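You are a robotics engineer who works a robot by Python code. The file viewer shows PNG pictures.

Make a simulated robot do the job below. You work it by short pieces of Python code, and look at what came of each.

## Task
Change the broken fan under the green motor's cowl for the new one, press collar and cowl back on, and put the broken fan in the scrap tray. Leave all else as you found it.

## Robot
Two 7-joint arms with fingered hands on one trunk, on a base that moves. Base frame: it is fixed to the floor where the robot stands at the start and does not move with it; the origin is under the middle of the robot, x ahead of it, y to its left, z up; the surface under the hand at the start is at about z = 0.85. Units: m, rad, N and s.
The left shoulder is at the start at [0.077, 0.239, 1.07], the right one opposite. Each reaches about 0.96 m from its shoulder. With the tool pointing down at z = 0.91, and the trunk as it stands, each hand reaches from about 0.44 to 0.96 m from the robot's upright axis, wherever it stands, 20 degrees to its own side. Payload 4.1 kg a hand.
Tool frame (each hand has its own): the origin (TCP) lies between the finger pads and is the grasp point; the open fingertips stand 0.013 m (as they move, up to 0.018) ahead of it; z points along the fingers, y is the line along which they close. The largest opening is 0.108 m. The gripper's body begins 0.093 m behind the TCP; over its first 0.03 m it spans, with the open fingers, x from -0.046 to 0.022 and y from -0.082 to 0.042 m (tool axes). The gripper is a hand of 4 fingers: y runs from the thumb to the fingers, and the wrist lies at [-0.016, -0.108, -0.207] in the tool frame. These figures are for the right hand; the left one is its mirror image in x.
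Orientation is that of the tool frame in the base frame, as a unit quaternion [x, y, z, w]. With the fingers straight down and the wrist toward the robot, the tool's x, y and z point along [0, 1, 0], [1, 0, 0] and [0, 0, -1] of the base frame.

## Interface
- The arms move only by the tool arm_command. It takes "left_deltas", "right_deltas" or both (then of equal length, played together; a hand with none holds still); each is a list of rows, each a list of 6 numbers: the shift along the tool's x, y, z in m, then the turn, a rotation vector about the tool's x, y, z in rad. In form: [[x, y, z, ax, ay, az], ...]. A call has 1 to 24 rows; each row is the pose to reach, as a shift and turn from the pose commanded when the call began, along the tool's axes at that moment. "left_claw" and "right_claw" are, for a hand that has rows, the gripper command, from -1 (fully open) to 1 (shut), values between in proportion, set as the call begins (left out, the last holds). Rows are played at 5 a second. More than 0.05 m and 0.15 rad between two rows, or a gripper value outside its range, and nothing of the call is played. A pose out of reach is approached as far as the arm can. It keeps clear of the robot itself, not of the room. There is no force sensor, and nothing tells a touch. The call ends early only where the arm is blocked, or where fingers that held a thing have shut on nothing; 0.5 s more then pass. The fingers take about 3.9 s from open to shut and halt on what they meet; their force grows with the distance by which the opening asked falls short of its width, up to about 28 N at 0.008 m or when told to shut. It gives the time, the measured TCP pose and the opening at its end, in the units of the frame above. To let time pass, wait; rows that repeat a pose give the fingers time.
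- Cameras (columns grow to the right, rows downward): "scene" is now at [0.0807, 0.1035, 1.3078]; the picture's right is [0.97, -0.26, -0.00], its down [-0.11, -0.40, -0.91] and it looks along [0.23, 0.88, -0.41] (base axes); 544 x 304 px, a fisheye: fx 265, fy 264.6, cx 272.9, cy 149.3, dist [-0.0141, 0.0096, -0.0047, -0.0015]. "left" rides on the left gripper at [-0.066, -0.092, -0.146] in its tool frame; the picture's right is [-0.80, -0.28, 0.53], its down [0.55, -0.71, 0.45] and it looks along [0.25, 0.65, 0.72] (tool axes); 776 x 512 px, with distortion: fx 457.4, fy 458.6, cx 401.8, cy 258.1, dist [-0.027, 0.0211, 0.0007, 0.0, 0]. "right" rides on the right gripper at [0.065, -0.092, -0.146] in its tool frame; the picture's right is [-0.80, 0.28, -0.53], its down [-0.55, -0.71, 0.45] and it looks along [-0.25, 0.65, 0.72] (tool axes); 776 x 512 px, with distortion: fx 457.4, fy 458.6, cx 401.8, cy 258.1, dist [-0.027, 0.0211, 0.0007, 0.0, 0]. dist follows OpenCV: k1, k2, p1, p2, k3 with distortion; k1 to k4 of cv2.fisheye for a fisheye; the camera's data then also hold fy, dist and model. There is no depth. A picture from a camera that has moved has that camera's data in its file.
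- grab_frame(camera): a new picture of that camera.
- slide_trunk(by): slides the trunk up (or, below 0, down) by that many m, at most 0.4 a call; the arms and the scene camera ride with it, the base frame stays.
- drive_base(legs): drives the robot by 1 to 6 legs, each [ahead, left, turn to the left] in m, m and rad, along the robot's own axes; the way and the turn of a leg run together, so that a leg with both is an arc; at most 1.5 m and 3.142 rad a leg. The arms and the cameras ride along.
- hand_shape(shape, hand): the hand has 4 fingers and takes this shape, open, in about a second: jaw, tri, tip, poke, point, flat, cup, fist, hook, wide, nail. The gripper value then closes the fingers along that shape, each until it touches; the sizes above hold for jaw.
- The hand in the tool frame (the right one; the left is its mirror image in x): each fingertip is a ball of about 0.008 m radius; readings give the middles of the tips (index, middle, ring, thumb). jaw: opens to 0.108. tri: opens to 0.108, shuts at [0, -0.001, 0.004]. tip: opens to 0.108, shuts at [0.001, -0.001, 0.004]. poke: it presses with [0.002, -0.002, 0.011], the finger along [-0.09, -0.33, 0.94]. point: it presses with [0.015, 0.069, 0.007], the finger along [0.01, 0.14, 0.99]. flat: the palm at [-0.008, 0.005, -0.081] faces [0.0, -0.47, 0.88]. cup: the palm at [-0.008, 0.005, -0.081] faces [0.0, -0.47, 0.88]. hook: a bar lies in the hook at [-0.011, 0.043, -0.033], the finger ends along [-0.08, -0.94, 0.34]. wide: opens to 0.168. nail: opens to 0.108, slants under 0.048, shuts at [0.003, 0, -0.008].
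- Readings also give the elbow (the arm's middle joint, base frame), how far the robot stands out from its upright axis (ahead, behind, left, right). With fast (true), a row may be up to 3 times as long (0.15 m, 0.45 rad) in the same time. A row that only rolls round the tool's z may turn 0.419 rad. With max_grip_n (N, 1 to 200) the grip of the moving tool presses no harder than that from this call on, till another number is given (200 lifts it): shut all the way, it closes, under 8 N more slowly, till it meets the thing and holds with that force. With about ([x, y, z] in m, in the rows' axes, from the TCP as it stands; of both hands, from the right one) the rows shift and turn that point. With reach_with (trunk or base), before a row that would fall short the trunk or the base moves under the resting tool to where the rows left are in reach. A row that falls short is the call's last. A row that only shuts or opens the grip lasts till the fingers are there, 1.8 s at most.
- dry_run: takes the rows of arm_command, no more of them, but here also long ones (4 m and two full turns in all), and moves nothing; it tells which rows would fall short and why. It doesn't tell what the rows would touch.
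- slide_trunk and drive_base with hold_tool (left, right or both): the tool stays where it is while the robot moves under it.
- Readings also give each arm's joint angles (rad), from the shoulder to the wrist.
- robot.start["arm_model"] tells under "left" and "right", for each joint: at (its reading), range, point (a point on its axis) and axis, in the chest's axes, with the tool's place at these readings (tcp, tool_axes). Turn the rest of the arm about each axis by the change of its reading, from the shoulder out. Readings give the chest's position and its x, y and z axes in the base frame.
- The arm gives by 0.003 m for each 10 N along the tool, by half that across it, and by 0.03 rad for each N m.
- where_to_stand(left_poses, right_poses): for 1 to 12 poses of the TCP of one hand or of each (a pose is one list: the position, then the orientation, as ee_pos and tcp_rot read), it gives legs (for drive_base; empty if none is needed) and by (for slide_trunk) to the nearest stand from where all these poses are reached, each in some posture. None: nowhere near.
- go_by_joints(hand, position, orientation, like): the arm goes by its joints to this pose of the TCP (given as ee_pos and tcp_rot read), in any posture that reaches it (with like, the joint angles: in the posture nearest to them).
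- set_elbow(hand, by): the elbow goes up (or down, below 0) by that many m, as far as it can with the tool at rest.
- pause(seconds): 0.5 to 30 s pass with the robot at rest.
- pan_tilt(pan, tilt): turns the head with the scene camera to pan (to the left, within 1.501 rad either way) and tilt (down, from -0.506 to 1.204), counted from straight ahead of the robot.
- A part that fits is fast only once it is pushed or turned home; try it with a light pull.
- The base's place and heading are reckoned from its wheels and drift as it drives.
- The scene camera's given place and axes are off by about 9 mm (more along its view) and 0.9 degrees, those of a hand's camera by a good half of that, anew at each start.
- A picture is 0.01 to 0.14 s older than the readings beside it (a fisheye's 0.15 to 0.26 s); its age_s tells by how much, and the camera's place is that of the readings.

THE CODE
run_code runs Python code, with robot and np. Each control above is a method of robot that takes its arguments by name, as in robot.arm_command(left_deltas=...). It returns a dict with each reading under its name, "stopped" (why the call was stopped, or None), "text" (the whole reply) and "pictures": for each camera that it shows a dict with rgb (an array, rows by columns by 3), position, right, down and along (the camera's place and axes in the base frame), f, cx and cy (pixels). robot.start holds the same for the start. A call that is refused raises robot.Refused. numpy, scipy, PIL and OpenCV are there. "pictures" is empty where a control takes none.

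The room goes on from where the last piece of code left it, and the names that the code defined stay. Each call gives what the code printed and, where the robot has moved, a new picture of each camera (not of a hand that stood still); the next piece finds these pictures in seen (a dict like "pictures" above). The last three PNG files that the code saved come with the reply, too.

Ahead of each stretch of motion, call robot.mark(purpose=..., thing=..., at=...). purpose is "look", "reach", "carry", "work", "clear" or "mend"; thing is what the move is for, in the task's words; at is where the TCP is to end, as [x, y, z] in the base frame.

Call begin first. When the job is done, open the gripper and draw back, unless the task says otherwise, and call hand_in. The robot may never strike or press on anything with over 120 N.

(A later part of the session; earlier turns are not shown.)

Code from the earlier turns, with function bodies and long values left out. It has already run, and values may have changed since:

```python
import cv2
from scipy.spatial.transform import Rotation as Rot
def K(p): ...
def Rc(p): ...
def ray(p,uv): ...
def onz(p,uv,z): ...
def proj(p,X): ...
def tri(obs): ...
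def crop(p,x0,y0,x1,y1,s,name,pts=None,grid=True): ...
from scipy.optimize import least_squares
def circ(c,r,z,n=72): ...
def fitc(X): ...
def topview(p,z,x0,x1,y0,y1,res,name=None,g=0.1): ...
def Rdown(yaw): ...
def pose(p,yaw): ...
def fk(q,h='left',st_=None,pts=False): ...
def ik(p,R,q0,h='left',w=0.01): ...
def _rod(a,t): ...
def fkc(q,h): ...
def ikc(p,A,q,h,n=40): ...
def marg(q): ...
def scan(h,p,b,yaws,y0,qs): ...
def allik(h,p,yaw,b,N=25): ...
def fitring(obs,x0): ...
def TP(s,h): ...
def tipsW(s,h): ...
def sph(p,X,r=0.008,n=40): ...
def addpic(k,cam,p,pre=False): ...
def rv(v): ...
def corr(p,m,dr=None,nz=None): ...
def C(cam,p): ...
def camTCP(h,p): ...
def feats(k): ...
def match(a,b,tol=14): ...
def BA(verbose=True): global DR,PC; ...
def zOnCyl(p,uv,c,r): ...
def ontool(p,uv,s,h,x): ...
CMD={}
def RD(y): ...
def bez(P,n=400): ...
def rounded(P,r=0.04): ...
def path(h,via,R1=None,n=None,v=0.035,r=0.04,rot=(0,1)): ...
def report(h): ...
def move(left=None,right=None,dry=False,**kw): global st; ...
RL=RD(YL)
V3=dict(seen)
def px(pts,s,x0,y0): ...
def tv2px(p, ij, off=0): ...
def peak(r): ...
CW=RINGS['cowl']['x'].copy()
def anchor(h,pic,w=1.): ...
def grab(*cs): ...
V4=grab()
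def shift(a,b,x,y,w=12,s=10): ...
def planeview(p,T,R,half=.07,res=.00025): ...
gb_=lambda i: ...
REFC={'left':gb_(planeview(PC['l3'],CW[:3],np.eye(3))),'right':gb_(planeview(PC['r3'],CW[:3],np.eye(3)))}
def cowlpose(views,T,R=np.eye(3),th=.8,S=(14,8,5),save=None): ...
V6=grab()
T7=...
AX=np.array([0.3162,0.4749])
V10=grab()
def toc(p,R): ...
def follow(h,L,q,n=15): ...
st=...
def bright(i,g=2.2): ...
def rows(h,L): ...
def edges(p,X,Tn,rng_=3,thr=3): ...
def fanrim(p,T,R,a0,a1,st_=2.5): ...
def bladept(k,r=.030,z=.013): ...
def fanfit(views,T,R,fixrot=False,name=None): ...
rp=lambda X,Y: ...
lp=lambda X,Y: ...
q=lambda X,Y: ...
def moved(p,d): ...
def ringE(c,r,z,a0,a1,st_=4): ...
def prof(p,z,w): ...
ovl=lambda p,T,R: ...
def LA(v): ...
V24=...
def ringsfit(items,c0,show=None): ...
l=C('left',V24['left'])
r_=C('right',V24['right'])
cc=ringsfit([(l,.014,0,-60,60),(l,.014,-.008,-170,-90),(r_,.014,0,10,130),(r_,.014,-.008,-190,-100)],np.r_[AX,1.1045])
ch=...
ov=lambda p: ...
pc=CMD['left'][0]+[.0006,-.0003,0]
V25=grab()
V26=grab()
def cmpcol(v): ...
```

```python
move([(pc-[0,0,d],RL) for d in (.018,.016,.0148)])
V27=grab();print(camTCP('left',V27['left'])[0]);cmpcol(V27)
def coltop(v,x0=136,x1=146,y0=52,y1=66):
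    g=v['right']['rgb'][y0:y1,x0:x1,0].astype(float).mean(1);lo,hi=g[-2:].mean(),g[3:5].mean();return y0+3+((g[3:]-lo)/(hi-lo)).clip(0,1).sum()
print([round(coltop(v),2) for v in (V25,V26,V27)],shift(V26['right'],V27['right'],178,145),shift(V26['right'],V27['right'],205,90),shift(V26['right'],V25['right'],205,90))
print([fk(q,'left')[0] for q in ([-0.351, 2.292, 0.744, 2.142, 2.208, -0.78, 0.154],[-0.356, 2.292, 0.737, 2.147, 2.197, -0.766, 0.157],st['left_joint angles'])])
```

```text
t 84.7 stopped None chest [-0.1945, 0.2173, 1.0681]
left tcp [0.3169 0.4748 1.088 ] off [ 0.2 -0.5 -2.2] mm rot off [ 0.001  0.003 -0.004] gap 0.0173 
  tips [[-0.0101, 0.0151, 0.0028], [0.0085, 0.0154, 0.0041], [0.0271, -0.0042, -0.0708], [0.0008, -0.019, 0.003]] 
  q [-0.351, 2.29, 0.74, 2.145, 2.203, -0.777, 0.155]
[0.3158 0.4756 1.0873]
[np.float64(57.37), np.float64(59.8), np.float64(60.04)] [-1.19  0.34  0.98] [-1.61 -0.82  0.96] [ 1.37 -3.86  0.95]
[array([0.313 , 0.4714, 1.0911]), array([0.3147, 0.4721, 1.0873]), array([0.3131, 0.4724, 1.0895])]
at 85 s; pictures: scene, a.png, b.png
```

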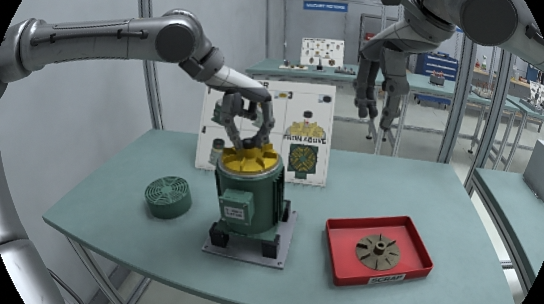

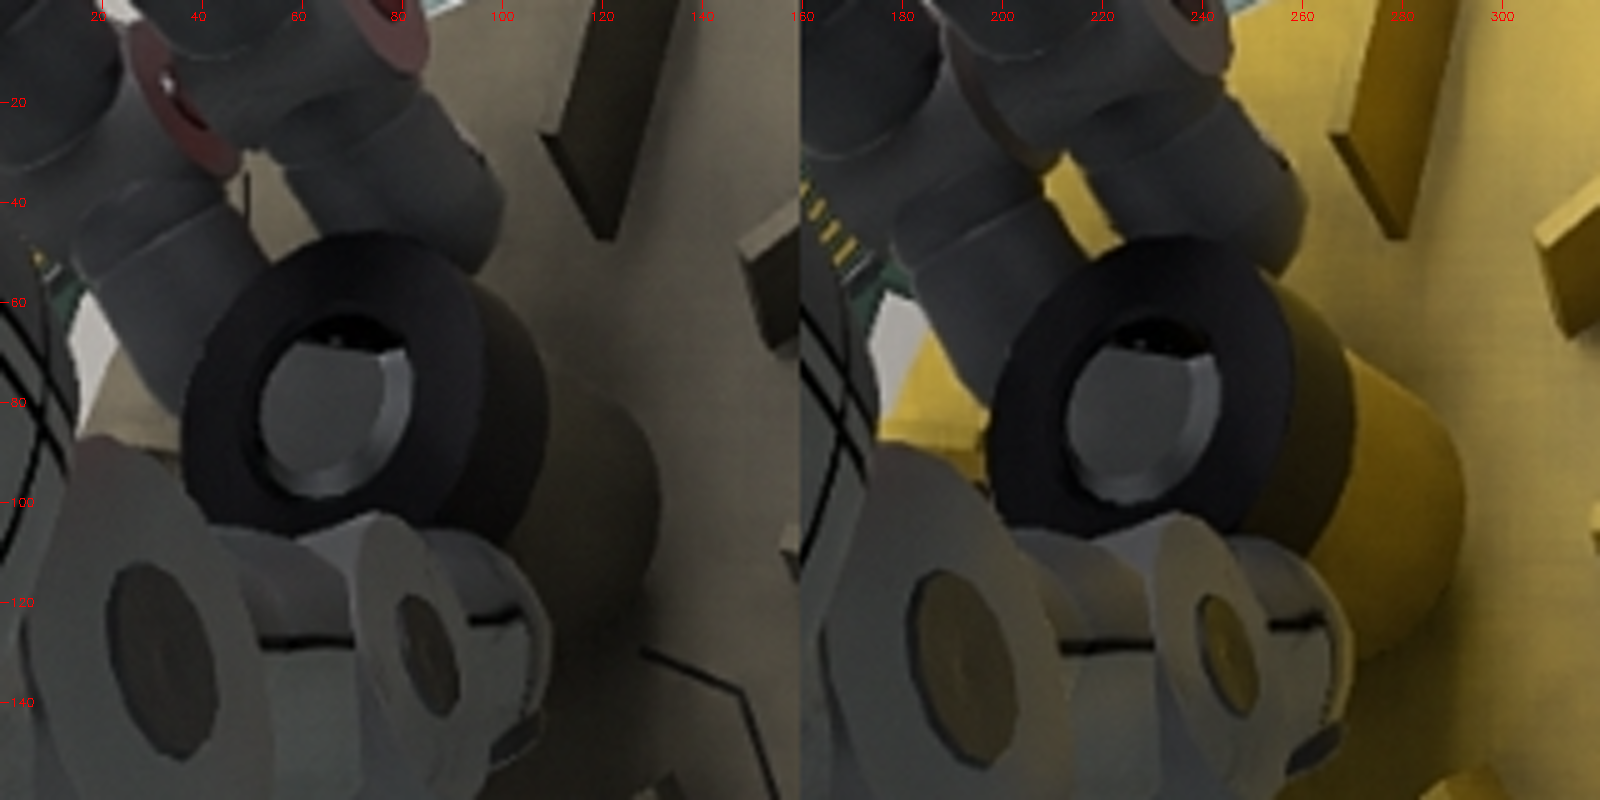

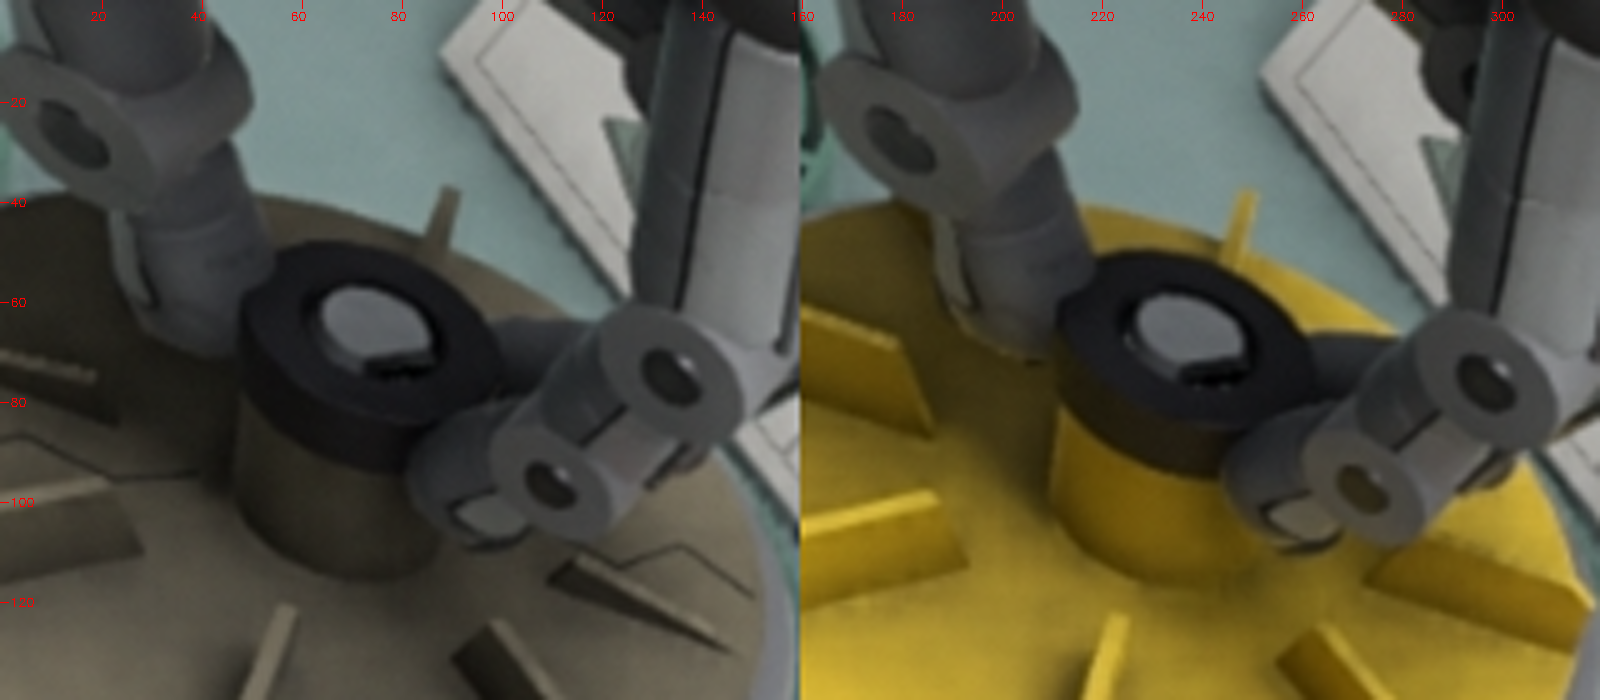

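```python
robot.mark(purpose="clear",thing="collar",at=(pc+[0,0,.03]).tolist())
move([CMD['left']],left_claw=0.25)
GC3=np.r_[T7[:2],T7[2]-.017]-RL.apply([0.009,-.003,0])
L=path('left',[np.r_[pc[:2],1.135],np.r_[GC3[:2],1.135],GC3+[0,0,.045]],RL,n=16,r=[.025,.11])
if st['left_finger_gap']>.032:
    robot.mark(purpose="reach",thing="green motor's cowl",at=GC3.tolist())
    move(L,left_claw=-1)
    st=robot.hand_shape(shape='wide',hand='left');report('left')
    V28=grab();T28,R28=cowlpose([('left',C('left',V28['left']))],T7,th=.7);print(camTCP('left',V28['left'])[0])
    crop(np.concatenate([V6['right']['rgb'][20:220,0:260],V28['right']['rgb'][20:220,0:260]],1),0,0,520,200,3,'b.png')
```

```text
t 86.4 stopped None chest [-0.1949, 0.2168, 1.0682]
left tcp [0.3172 0.475  1.0893] off [ 0.5 -0.3 -0.9] mm rot off [ 0.001  0.003 -0.004] gap 0.0396 
  tips [[-0.0099, 0.0279, 0.0053], [0.0089, 0.0287, 0.0049], [0.0274, -0.008, -0.0607], [0.0021, -0.0278, 0.0024]] 
  q [-0.351, 2.29, 0.742, 2.142, 2.206, -0.778, 0.154]
t 90.1 stopped None chest [-0.1942, 0.2179, 1.0688]
left tcp [0.2948 0.7185 0.9258] off [-0.8  0.2 -2.1] mm rot off [-0.001  0.002 -0.004] gap 0.1064 
  tips [[-0.0092, 0.0604, 0.0046], [0.0094, 0.0606, 0.0037], [0.0274, -0.008, -0.0607], [0.007, -0.0609, 0.0018]] 
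  q [-0.435, 1.759, 0.497, 1.979, 2.023, -0.955, -0.408]
left tcp [0.2948 0.7187 0.9258] off [-0.8  0.4 -2.1] mm rot off [ 0.001  0.003 -0.002] gap 0.1465 
  tips [[-0.0076, 0.0911, -0.0195], [0.0087, 0.0915, -0.0176], [0.0288, 0.0829, -0.0173], [0.0086, -0.0691, -0.0048]] 
  q [-0.433, 1.759, 0.497, 1.979, 2.023, -0.955, -0.408]
cowl n 15 res 0.10 [0.2981 0.7267 0.8994] rot deg [ 0.07 -0.21  0.31] bottom [0.2983 0.7268 0.8454]
[0.2947 0.7189 0.9259]
at 91 s; pictures: scene, left, b.png
```

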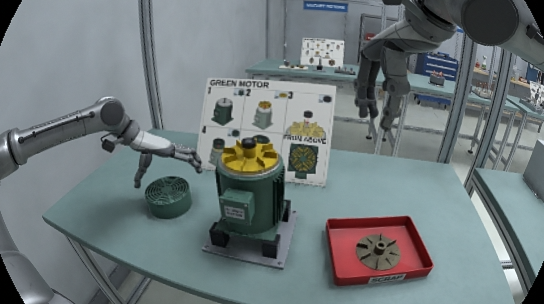

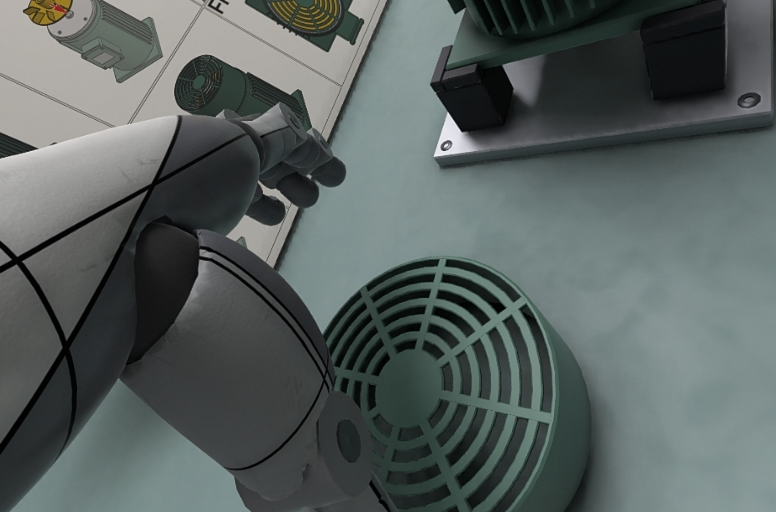

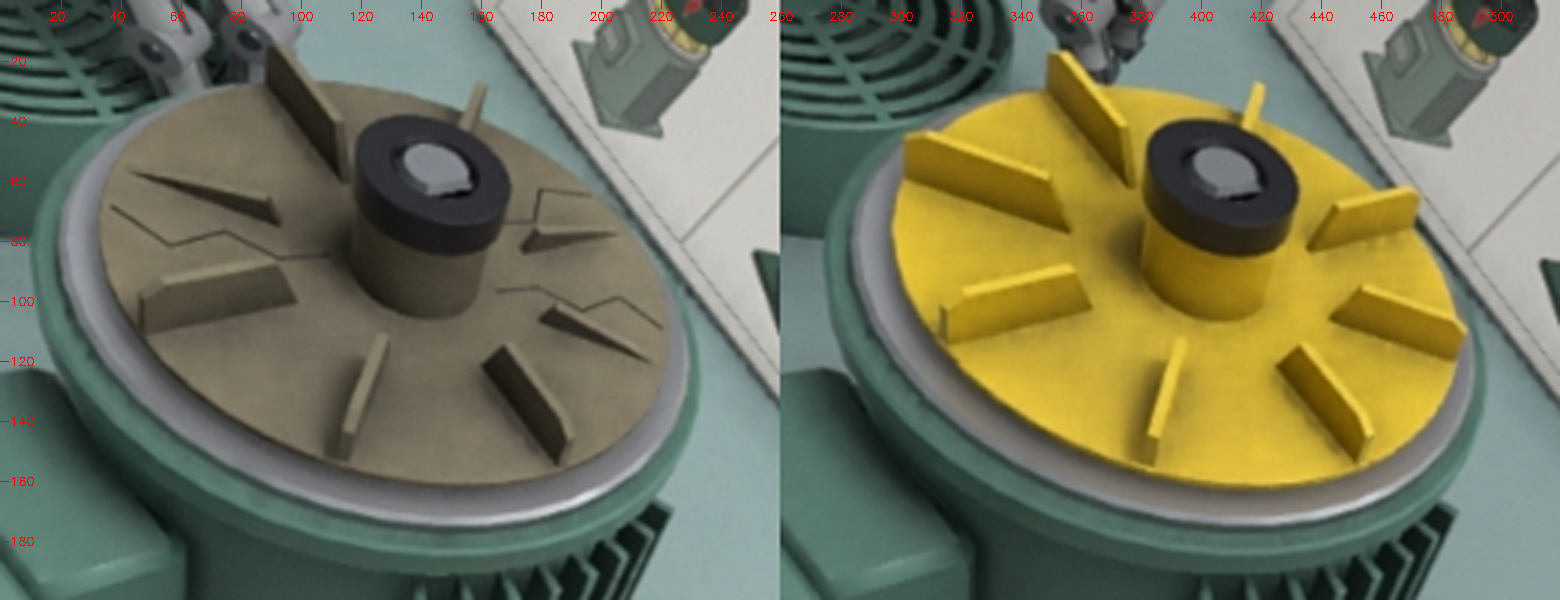

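```python
GC3=np.array([0.2954,0.7174,0.884])
robot.mark(purpose="reach",thing="green motor's cowl",at=GC3.tolist())
move(path('left',[GC3],n=5),left_claw=-0.85)
move([CMD['left']],left_claw=1)
V29=grab('left');p=C('left',V29['left']);print(camTCP('left',V29['left'])[0])
def trycowl(views,T,R=np.eye(3),save=None):
    best=None
    for d in [(0,0,0)]+[(a,b,0) for a in (-.004,0,.004) for b in (-.004,0,.004)]:
        cam,p=views[0];G=gb_(planeview(p,np.array(T)+d,R));m,dx,dy=peak(cv2.matchTemplate(G[180:500,260:520],REFC[cam][200:480,280:500],cv2.TM_CCOEFF_NORMED))
        if best is None or m>best[0]:best=(m,np.array(T)+d+R@[-(dy-20)*.00025,-(dx-20)*.00025,0])
    return cowlpose(views,best[1],R,th=.7,save=save)
T29,R29=trycowl([('left',p)],T28)
```

```text
t 92.8 stopped None chest [-0.1943, 0.2178, 1.0689]
left tcp [0.2945 0.7181 0.8839] off [-0.9  0.7 -0.1] mm rot off [ 0.003  0.004 -0.002] gap 0.1549 
  tips [[-0.008, 0.0859, -0.0129], [0.0105, 0.086, -0.0133], [0.0285, 0.0864, -0.0169], [0.0104, -0.0865, -0.0139]] 
  q [-0.426, 1.794, 0.349, 1.995, 2.019, -0.817, -0.45]
t 94.8 stopped None chest [-0.1946, 0.2179, 1.0688]
left tcp [0.295  0.7178 0.8837] off [-0.4  0.4 -0.3] mm rot off [-0.005 -0.003 -0.002] gap 0.1257 
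  tips [[-0.0093, 0.0648, 0.0023], [0.0099, 0.0625, 0.0019], [0.0278, 0.0602, 0.0003], [0.0099, -0.0777, -0.0058]] 
  q [-0.422, 1.789, 0.347, 1.995, 2.023, -0.813, -0.454]
[0.296  0.7178 0.8828]
cowl n 13 res 0.28 [0.2994 0.7274 0.898 ] rot deg [-0.74 -0.74  0.51] bottom [0.3001 0.7267 0.844 ]
at 95 s; pictures: scene, left
```

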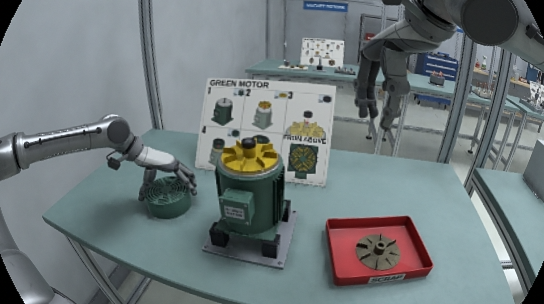

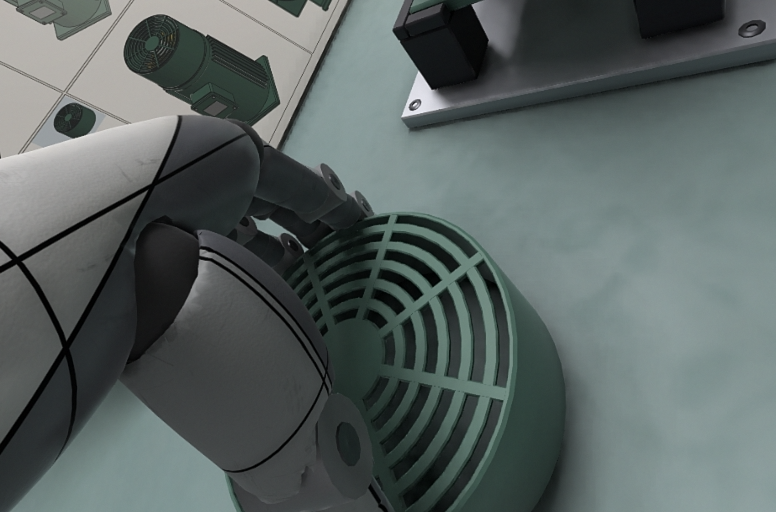

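```python
PC1=np.array([.3128,.4652,1.119])
L=path('left',[np.r_[GC3[:2],1.18],np.r_[PC1[:2],1.18],PC1],RL,n=22,r=[.085,.03])
print(np.round([p for p,_ in L],3)[7:])
robot.mark(purpose="carry",thing="green motor's cowl",at=[.3128,.4652,1.083])
move(L)
V30=grab();ST30=st;print(camTCP('left',V30['left'])[0])
l=C('left',V30['left']);r_=C('right',V30['right'])
T30,R30=trycowl([('left',l)],np.r_[AX,1.134],save='c.png')
crop(r_,0,0,280,240,4,'a.png');crop(l,380,200,680,512,4,'b.png')
```

```text
[[0.295 0.717 1.068]
 [0.295 0.717 1.101]
 [0.296 0.712 1.134]
 [0.297 0.694 1.161]
 [0.299 0.665 1.176]
 [0.301 0.632 1.18 ]
 [0.304 0.599 1.18 ]
 [0.306 0.566 1.18 ]
 [0.308 0.534 1.18 ]
 [0.31  0.501 1.18 ]
 [0.312 0.472 1.172]
 [0.313 0.465 1.15 ]
 [0.313 0.465 1.133]
 [0.313 0.465 1.122]
 [0.313 0.465 1.119]]
t 99.8 stopped None chest [-0.1945, 0.2181, 1.0676]
left tcp [0.3127 0.4654 1.1178] off [-0.1  0.2 -1.2] mm rot off [ 0.     0.    -0.004] gap 0.1237 
  tips [[-0.009, 0.0608, 0.0023], [0.0096, 0.0606, 0.0038], [0.0272, 0.0571, 0.0009], [0.0087, -0.0783, -0.0054]] 
  q [-0.3, 2.32, 0.759, 2.1, 2.278, -0.831, 0.143]
[0.3125 0.4653 1.118 ]
cowl n 9 res 0.10 [0.3139 0.4757 1.1327] rot deg [-0.81  0.14  0.28] bottom [0.3138 0.475  1.0787]
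at 100 s; pictures: scene, left, c.png, a.png, b.png
```

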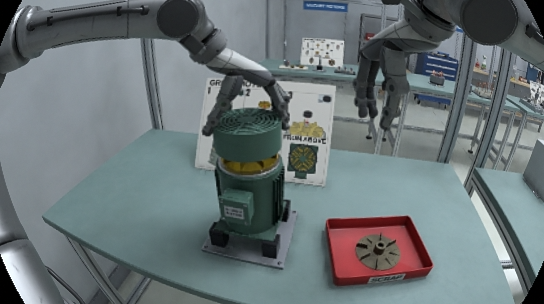

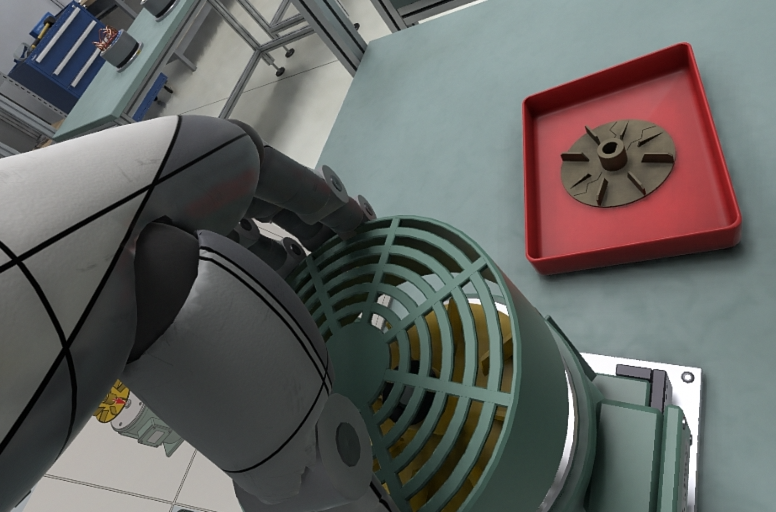

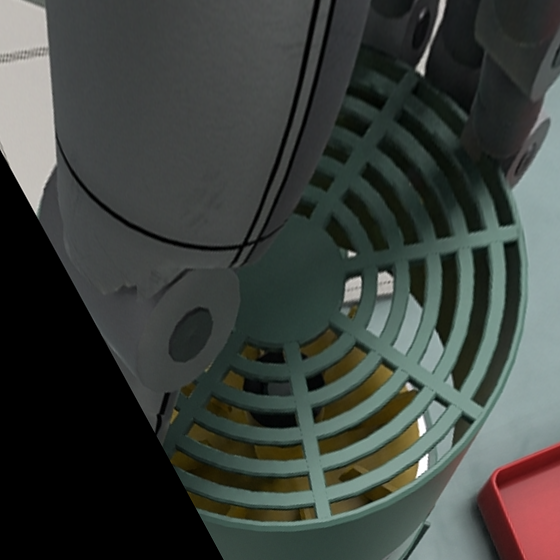

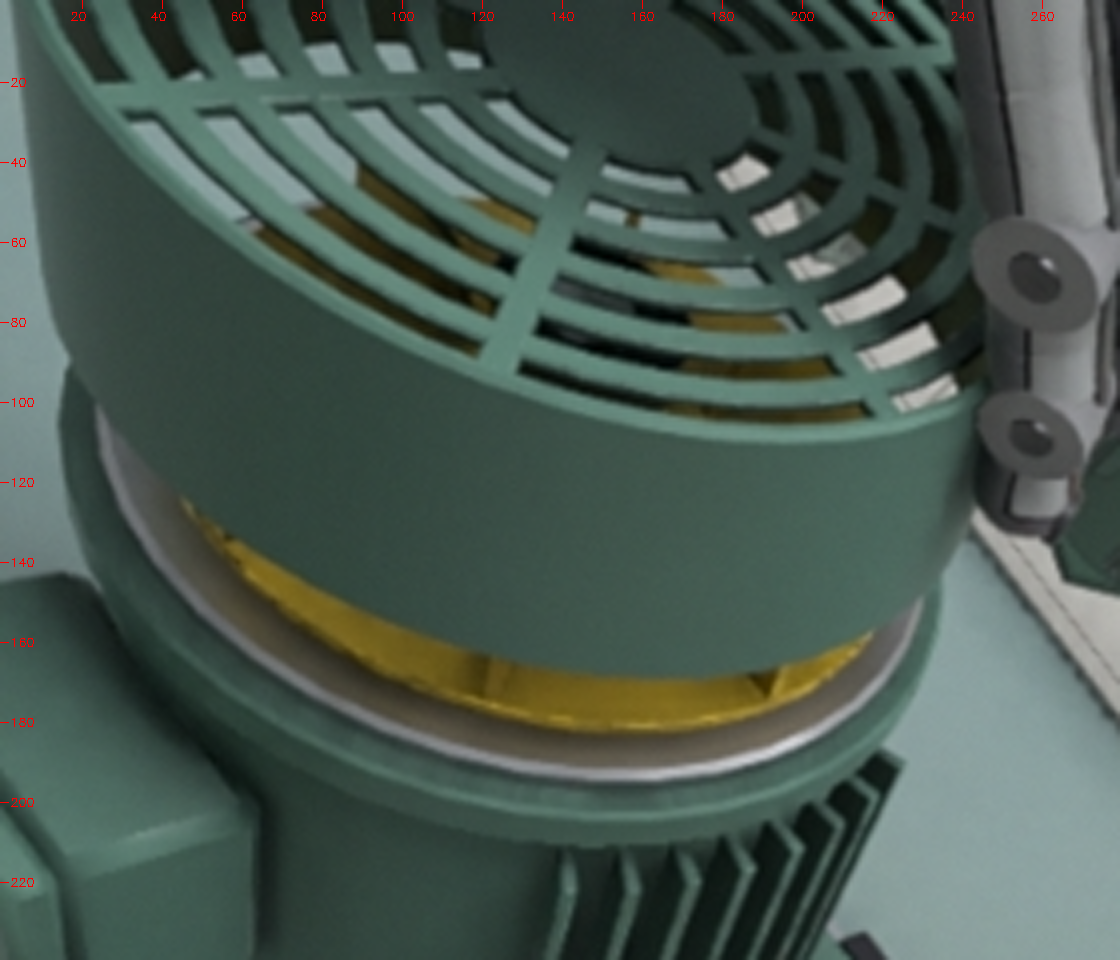

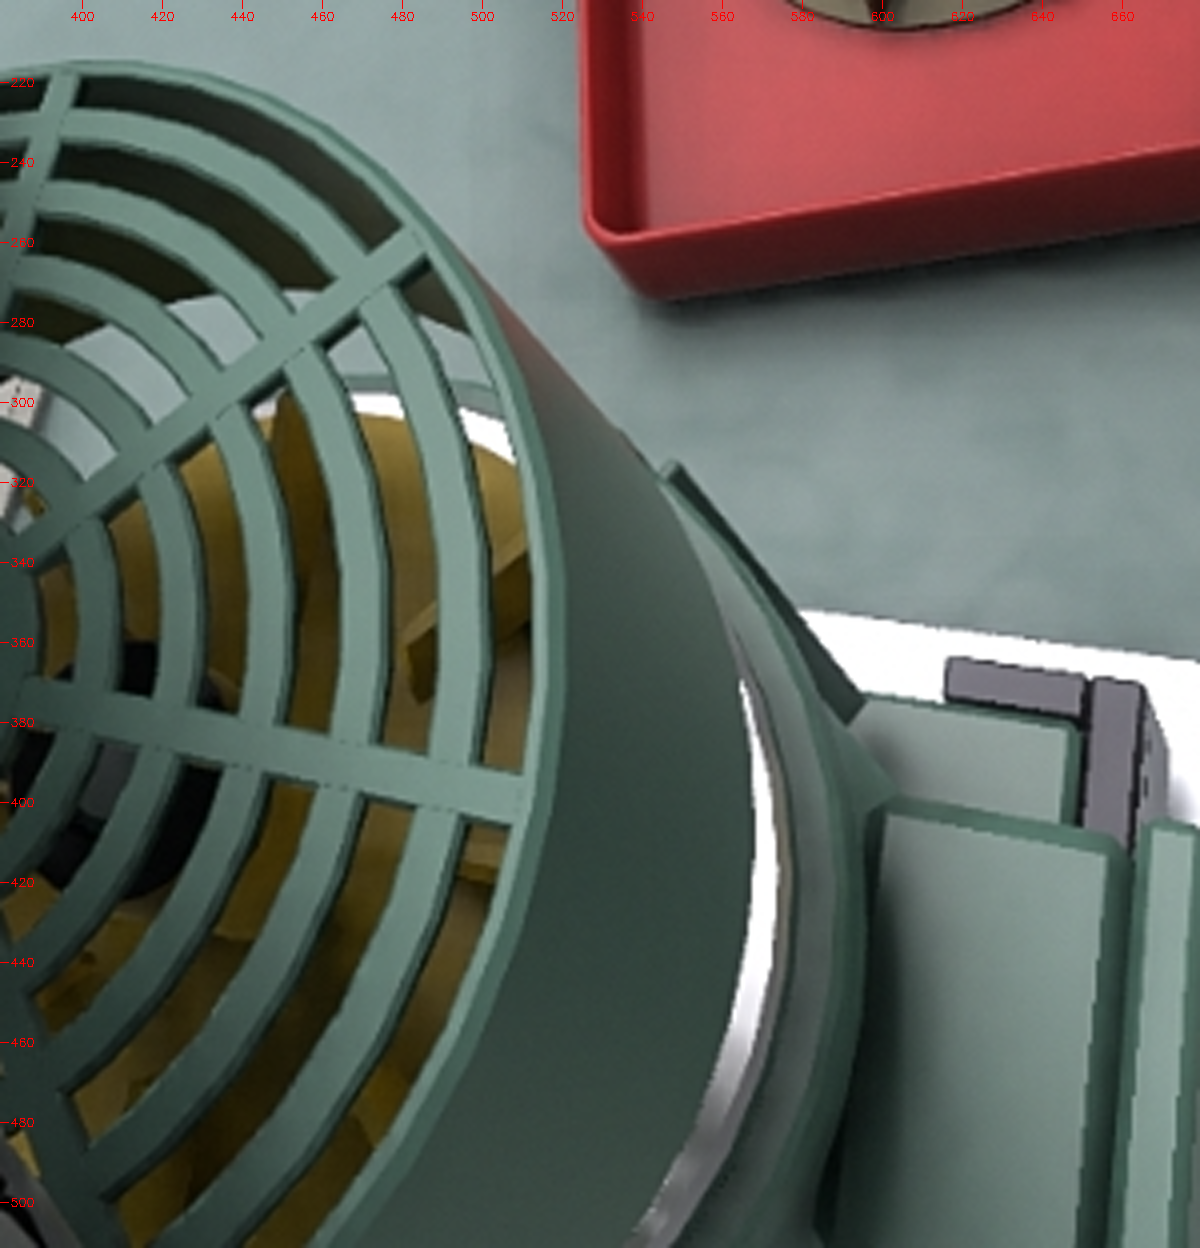

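```python
sr=px([[97,420],[125,510],[220,625],[350,715],[500,768],[630,784],[760,766],[860,710],[915,630]],4,0,0)
sl=px([[752,680],[779,780],[792,900],[783,1020],[752,1130],[700,1220]],4,380,200)
br=px([[70,360],[130,445],[220,530],[350,610],[500,660],[650,680],[780,668],[880,628],[935,575]],4,0,0)
bl=px([[668,492],[715,580],[741,690],[755,820],[748,950],[715,1070],[665,1170],[615,1235]],4,380,200)
def fitr(obs,x0,r=None):
    def f(x): return np.concatenate([np.linalg.norm(onz(p,u,x[2])[:,:2]-x[:2],axis=1)-(r or x[3]) for p,u in obs])
    s=least_squares(f,x0,x_scale=.001);return s.x,round(np.std(s.fun),5)
print('shield',fitr([(r_,sr),(l,sl)],[.316,.475,1.05,.059]))
print('cowl bottom',fitr([(r_,br),(l,bl)],[.316,.475,1.08,.062]),fitr([(r_,br),(l,bl)],[.316,.475,1.08,.062],.0622))
rs=fitr([(r_,sr),(l,sl)],[.316,.475,1.05,.059])[0]
ringsfit([(r_,rs[3],0,-200,-40),(l,rs[3],0,-195,-135)],rs[:3])
rb=fitr([(r_,br),(l,bl)],[.316,.475,1.08,.062],.0622)[0]
ringsfit([(r_,.0622,0,-185,-50),(l,.0622,0,-195,-135)],rb[:3])
cowlpose([('left',l),('right',r_)],T30,R30,th=.6)
s30=C('scene',V30['scene'])
for z in (1.09,1.1,1.11):
    s,c=prof(s30,z,.07);g=np.abs(np.gradient(c[:,0]));print('cowl now',z,s[g[:150].argmax()],s[1250+g[1250:].argmax()])
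s3=C('scene',V3['scene'])
for z in (1.07,1.08,1.09):
    s,c=prof(s3,z,.07);g=np.abs(np.gradient(c[:,0]));print('cowl seated',z,s[g[:150].argmax()],s[1250+g[1250:].argmax()])
print(shift(V3['scene'],V30['scene'],236,210),proj(s3,[.25,.465,.99]),proj(s30,[.25,.465,.99]))
```

```text
shield (array([0.3164, 0.4765, 1.0506, 0.0607]), np.float64(0.00047))
cowl bottom (array([0.3131, 0.4747, 1.0833, 0.0618]), np.float64(0.00024)) (array([0.3133, 0.475 , 1.0834, 0.062 ]), np.float64(0.00026))
[0.3172 0.478  1.0484] res 0.12 [54, 14]
[0.3134 0.4756 1.0828] res 0.26 [42, 19]
cowl n 15 res 0.26 [0.3138 0.4758 1.1331] rot deg [-0.51  0.07  0.29] bottom [0.3137 0.4753 1.0791]
cowl now 1.09 -0.07 0.06780000000000394
cowl now 1.1 -0.06039999999999973 0.06560000000000388
cowl now 1.11 -0.07 0.06680000000000391
cowl seated 1.07 -0.06169999999999977 0.0630000000000038
cowl seated 1.08 -0.06149999999999976 0.06930000000000397
cowl seated 1.09 -0.061199999999999755 0.0669000000000039
[ 0.1  -0.07  0.97] [[237.8319 204.9506]] [[237.8661 204.8513]]
at 100 s; pictures: none, as the robot has not moved
```

```python
FEAT={'left':[(600,400,1.0),(650,408,1.0),(592,372,.92),(548,315,1.035),(665,404,1.0),(587,497,1.0)],'right':[(52,203,1.0),(141,218,1.035),(172,217,1.035),(198,210,1.035),(216,193,1.035),(20,152,1.0)]}
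def reg(cam,p):
    ref=PC[cam[0]+'3'];X=[];U=[]
    for x,y,z in FEAT[cam]:
        W=onz(ref,[[x,y]],z)[0];a=gb_(planeview(ref,W,np.eye(3),.006,.0002));b=gb_(planeview(p,W,np.eye(3),.011,.0002))
        m,dx,dy=peak(cv2.matchTemplate(b,a,cv2.TM_CCOEFF_NORMED))
        if m>.8:X.append(W);U.append(proj(p,W+[-(dy-25)*.0002,-(dx-25)*.0002,0])[0])
    so=least_squares(lambda d:np.r_[(proj(moved(p,d),X)-U).ravel(),d*200],np.zeros(3),x_scale=.001,loss='soft_l1',f_scale=.4)
    print(cam,len(X),so.x,np.round(so.fun[:-3],1));return moved(p,so.x)
lr=reg('left',l);rr=reg('right',r_)
cowlpose([('left',lr)],T30,R30,th=.6)
T30,R30=cowlpose([('left',lr),('right',rr)],T30,R30,th=.6)
print('now');b1=ringsfit([(rr,.0622,0,-185,-50),(lr,.0622,0,-195,-135)],rb[:3])
b3r=px([[60,420],[130,495],[230,565],[330,597],[430,605],[540,590],[630,548],[675,505]],3,0,0);b3l=px([[820,560],[818,630],[800,710],[770,780],[735,835]],3,310,230)
print('seated',fitr([(PC['r3'],b3r),(PC['l3'],b3l)],[.316,.475,1.05,.062],.0622),CW)
```

```text
left 6 [-0.0008  0.0007  0.0027] [-0.6 -1.   0.2 -0.5  0.3 -0.2  0.4  0.5  0.1  0.1 -3.2  6.4]
right 6 [ 0.0004  0.0004 -0.0007] [ 0.1  0.  -0.2  0.1 -0.  -0.1 -0.  -0.2  0.1 -0.1 -0.   0.3]
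cowl n 9 res 0.11 [0.3131 0.4764 1.1354] rot deg [-0.81  0.13  0.28] bottom [0.3129 0.4757 1.0814]
cowl n 15 res 0.37 [0.3144 0.4761 1.1329] rot deg [-1.99 -0.35  0.12] bottom [0.3148 0.4742 1.079 ]
now
[0.3137 0.4754 1.0831] res 0.18 [40, 13]
seated (array([0.3149, 0.476 , 1.0457, 0.062 ]), np.float64(0.00107)) [0.3159 0.4749 1.0994 0.0621]
at 100 s; pictures: none, as the robot has not moved
```

```python
dR=Rot.from_rotvec(np.radians([.7,-.1,-.3]));piv=np.array([.3136,.4753,1.083]);p0,R0=CMD['left']
pk=piv+dR.apply(p0-piv)+[.0023,-.0002,0];RK=dR*R0
move([(pk-[0,0,d],RK) for d in (.003,.01,.018,.024,.028,.031,.0335)])
V31=grab();print(camTCP('left',V31['left'])[0])
def cowlcheck(v):
    l=C('left',v['left']);r_=reg('right',C('right',v['right']))
    T,R=trycowl([('left',l)],CW[:3]+[0,0,.001]);cowlpose([('right',r_)],T,R,th=.6)
    crop(np.concatenate([V3['right']['rgb'][0:240,0:270],v['right']['rgb'][0:240,0:270]],1),0,0,540,240,3,'a.png')
    crop(np.concatenate([V4['left']['rgb'][230:512,420:680],v['left']['rgb'][230:512,420:680]],1),0,0,520,282,3,'b.png')
    crop(np.concatenate([V3['scene']['rgb'][100:200,200:300],v['scene']['rgb'][100:200,200:300]],1),0,0,200,100,7,'c.png')
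cowlcheck(V31)
```

```text
t 101.7 stopped None chest [-0.1947, 0.218, 1.0676]
left tcp [0.3143 0.4661 1.085 ] off [-0.7  1.5 -0.4] mm rot off [-0.002 -0.     0.004] gap 0.1242 
  tips [[-0.009, 0.0608, 0.0023], [0.0103, 0.0607, 0.0048], [0.0276, 0.0575, 0.0021], [0.0087, -0.0783, -0.0054]] 
  q [-0.326, 2.327, 0.712, 2.166, 2.201, -0.74, 0.18]
[0.3142 0.4649 1.0853]
right 6 [-0.0002 -0.0002  0.0006] [ 0.7  0.2  0.   0.2  0.   0.1 -0.1 -0.3 -0.   0.1 -0.3 -0.4]
cowl n 12 res 0.06 [0.3158 0.4753 1.0998] rot deg [0.   0.02 0.4 ] bottom [0.3158 0.4753 1.0458]
cowl n 22 res 0.09 [0.3163 0.475  1.1008] rot deg [ 0.08 -0.1   0.16] bottom [0.3164 0.475  1.0468]
at 102 s; pictures: scene, left, a.png, b.png, c.png
```

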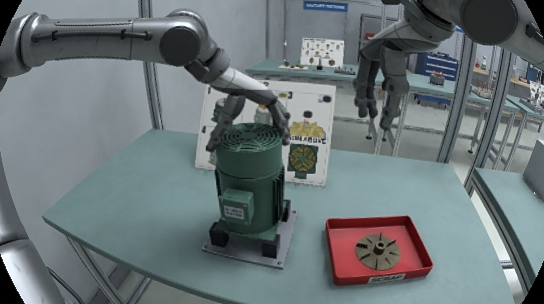

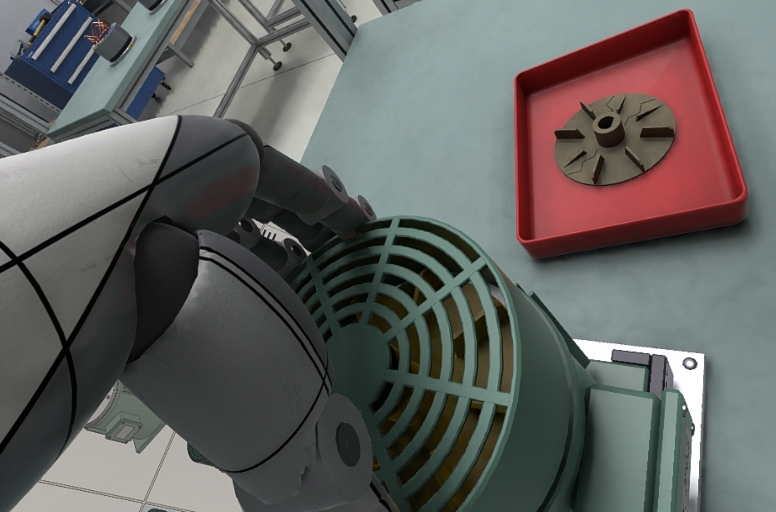

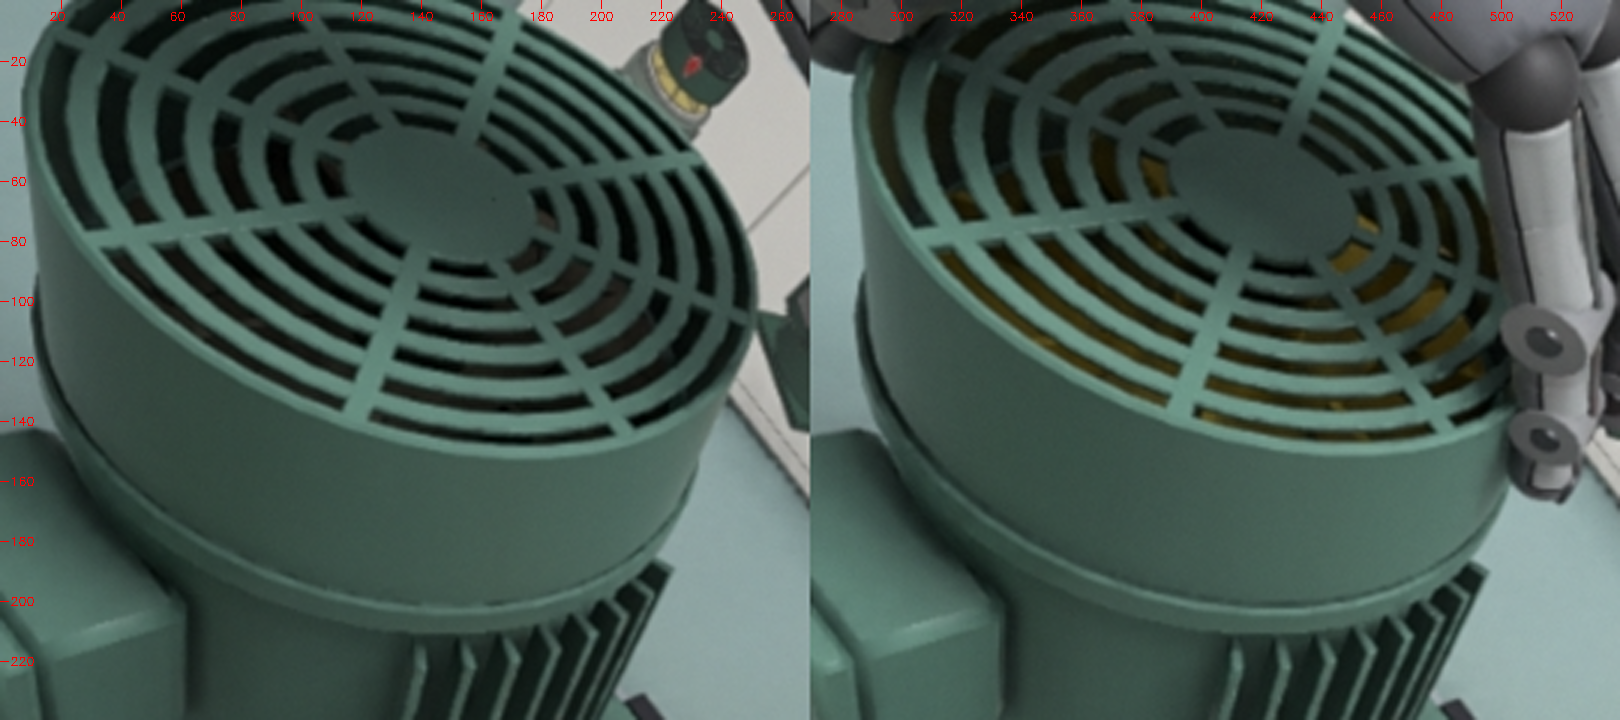

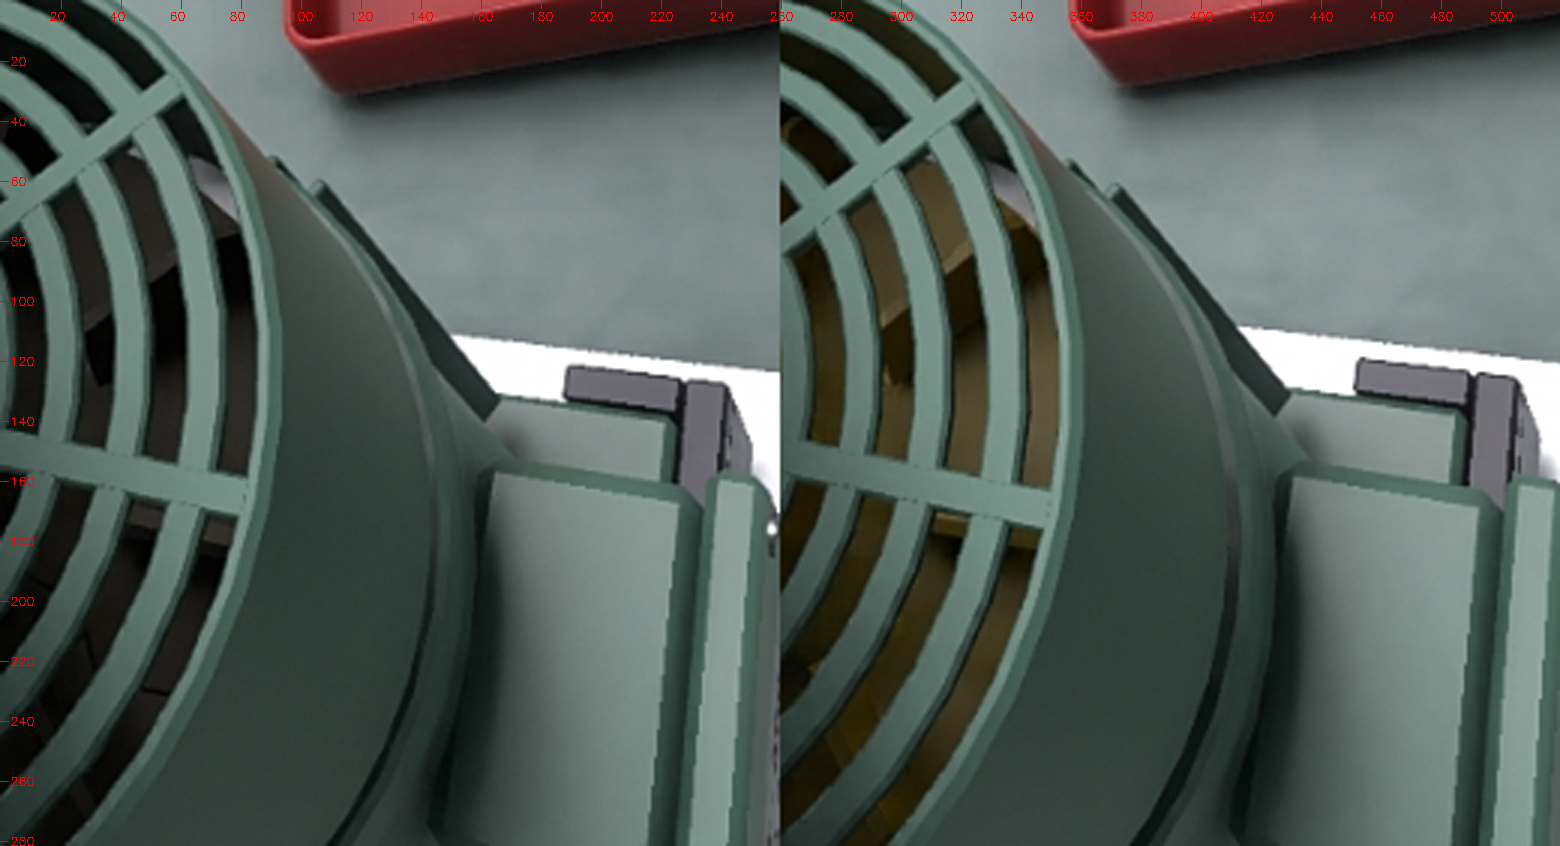

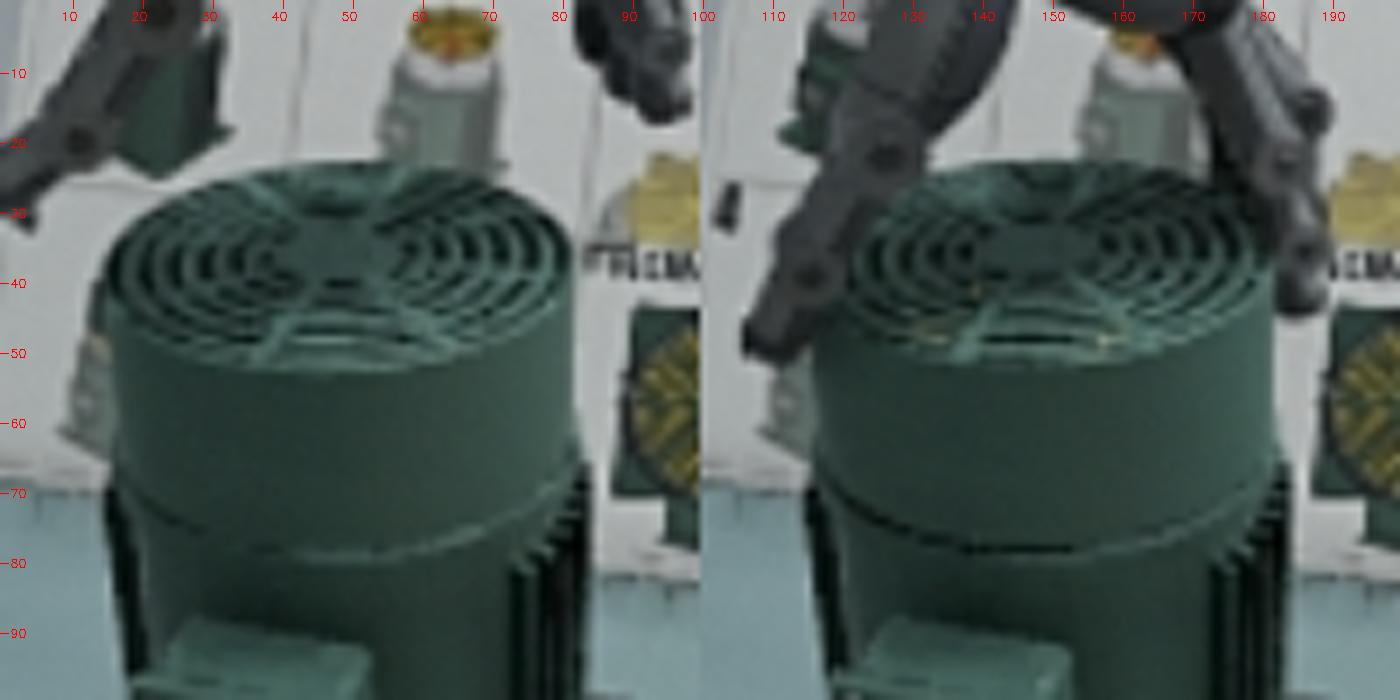

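```python
robot.mark(purpose="work",thing="green motor's cowl",at=(pk-[0,0,.042]).tolist())
move([(pk-[0,0,d],RK) for d in (.036,.0385,.0405,.042)])
V32=grab();print(camTCP('left',V32['left'])[0]);cowlcheck(V32)
```

```text
t 103.0 stopped None chest [-0.1963, 0.2175, 1.0679]
left tcp [0.3147 0.4646 1.0827] off [-0.3  0.   5.8] mm rot off [ 0.001 -0.003  0.002] gap 0.1273 
  tips [[-0.009, 0.0608, 0.0023], [0.0103, 0.0607, 0.0048], [0.0279, 0.0578, 0.0012], [0.0094, -0.0786, -0.0048]] 
  q [-0.33, 2.328, 0.707, 2.169, 2.192, -0.731, 0.182]
[0.3146 0.4643 1.0834]
right 6 [ 0.001  -0.0003 -0.    ] [ 0.2 -0.   0.  -0.1 -0.  -0.   0.1 -0.1 -0.   0.  -0.3  0.2]
cowl n 12 res 0.05 [0.3161 0.4746 1.0986] rot deg [ 0.11 -0.01  0.35] bottom [0.3161 0.4747 1.0446]
cowl n 22 res 0.12 [0.316  0.4753 1.0993] rot deg [ 0.13 -0.2   0.15] bottom [0.3162 0.4754 1.0453]
at 103 s; pictures: scene, left, a.png, b.png, c.png
```

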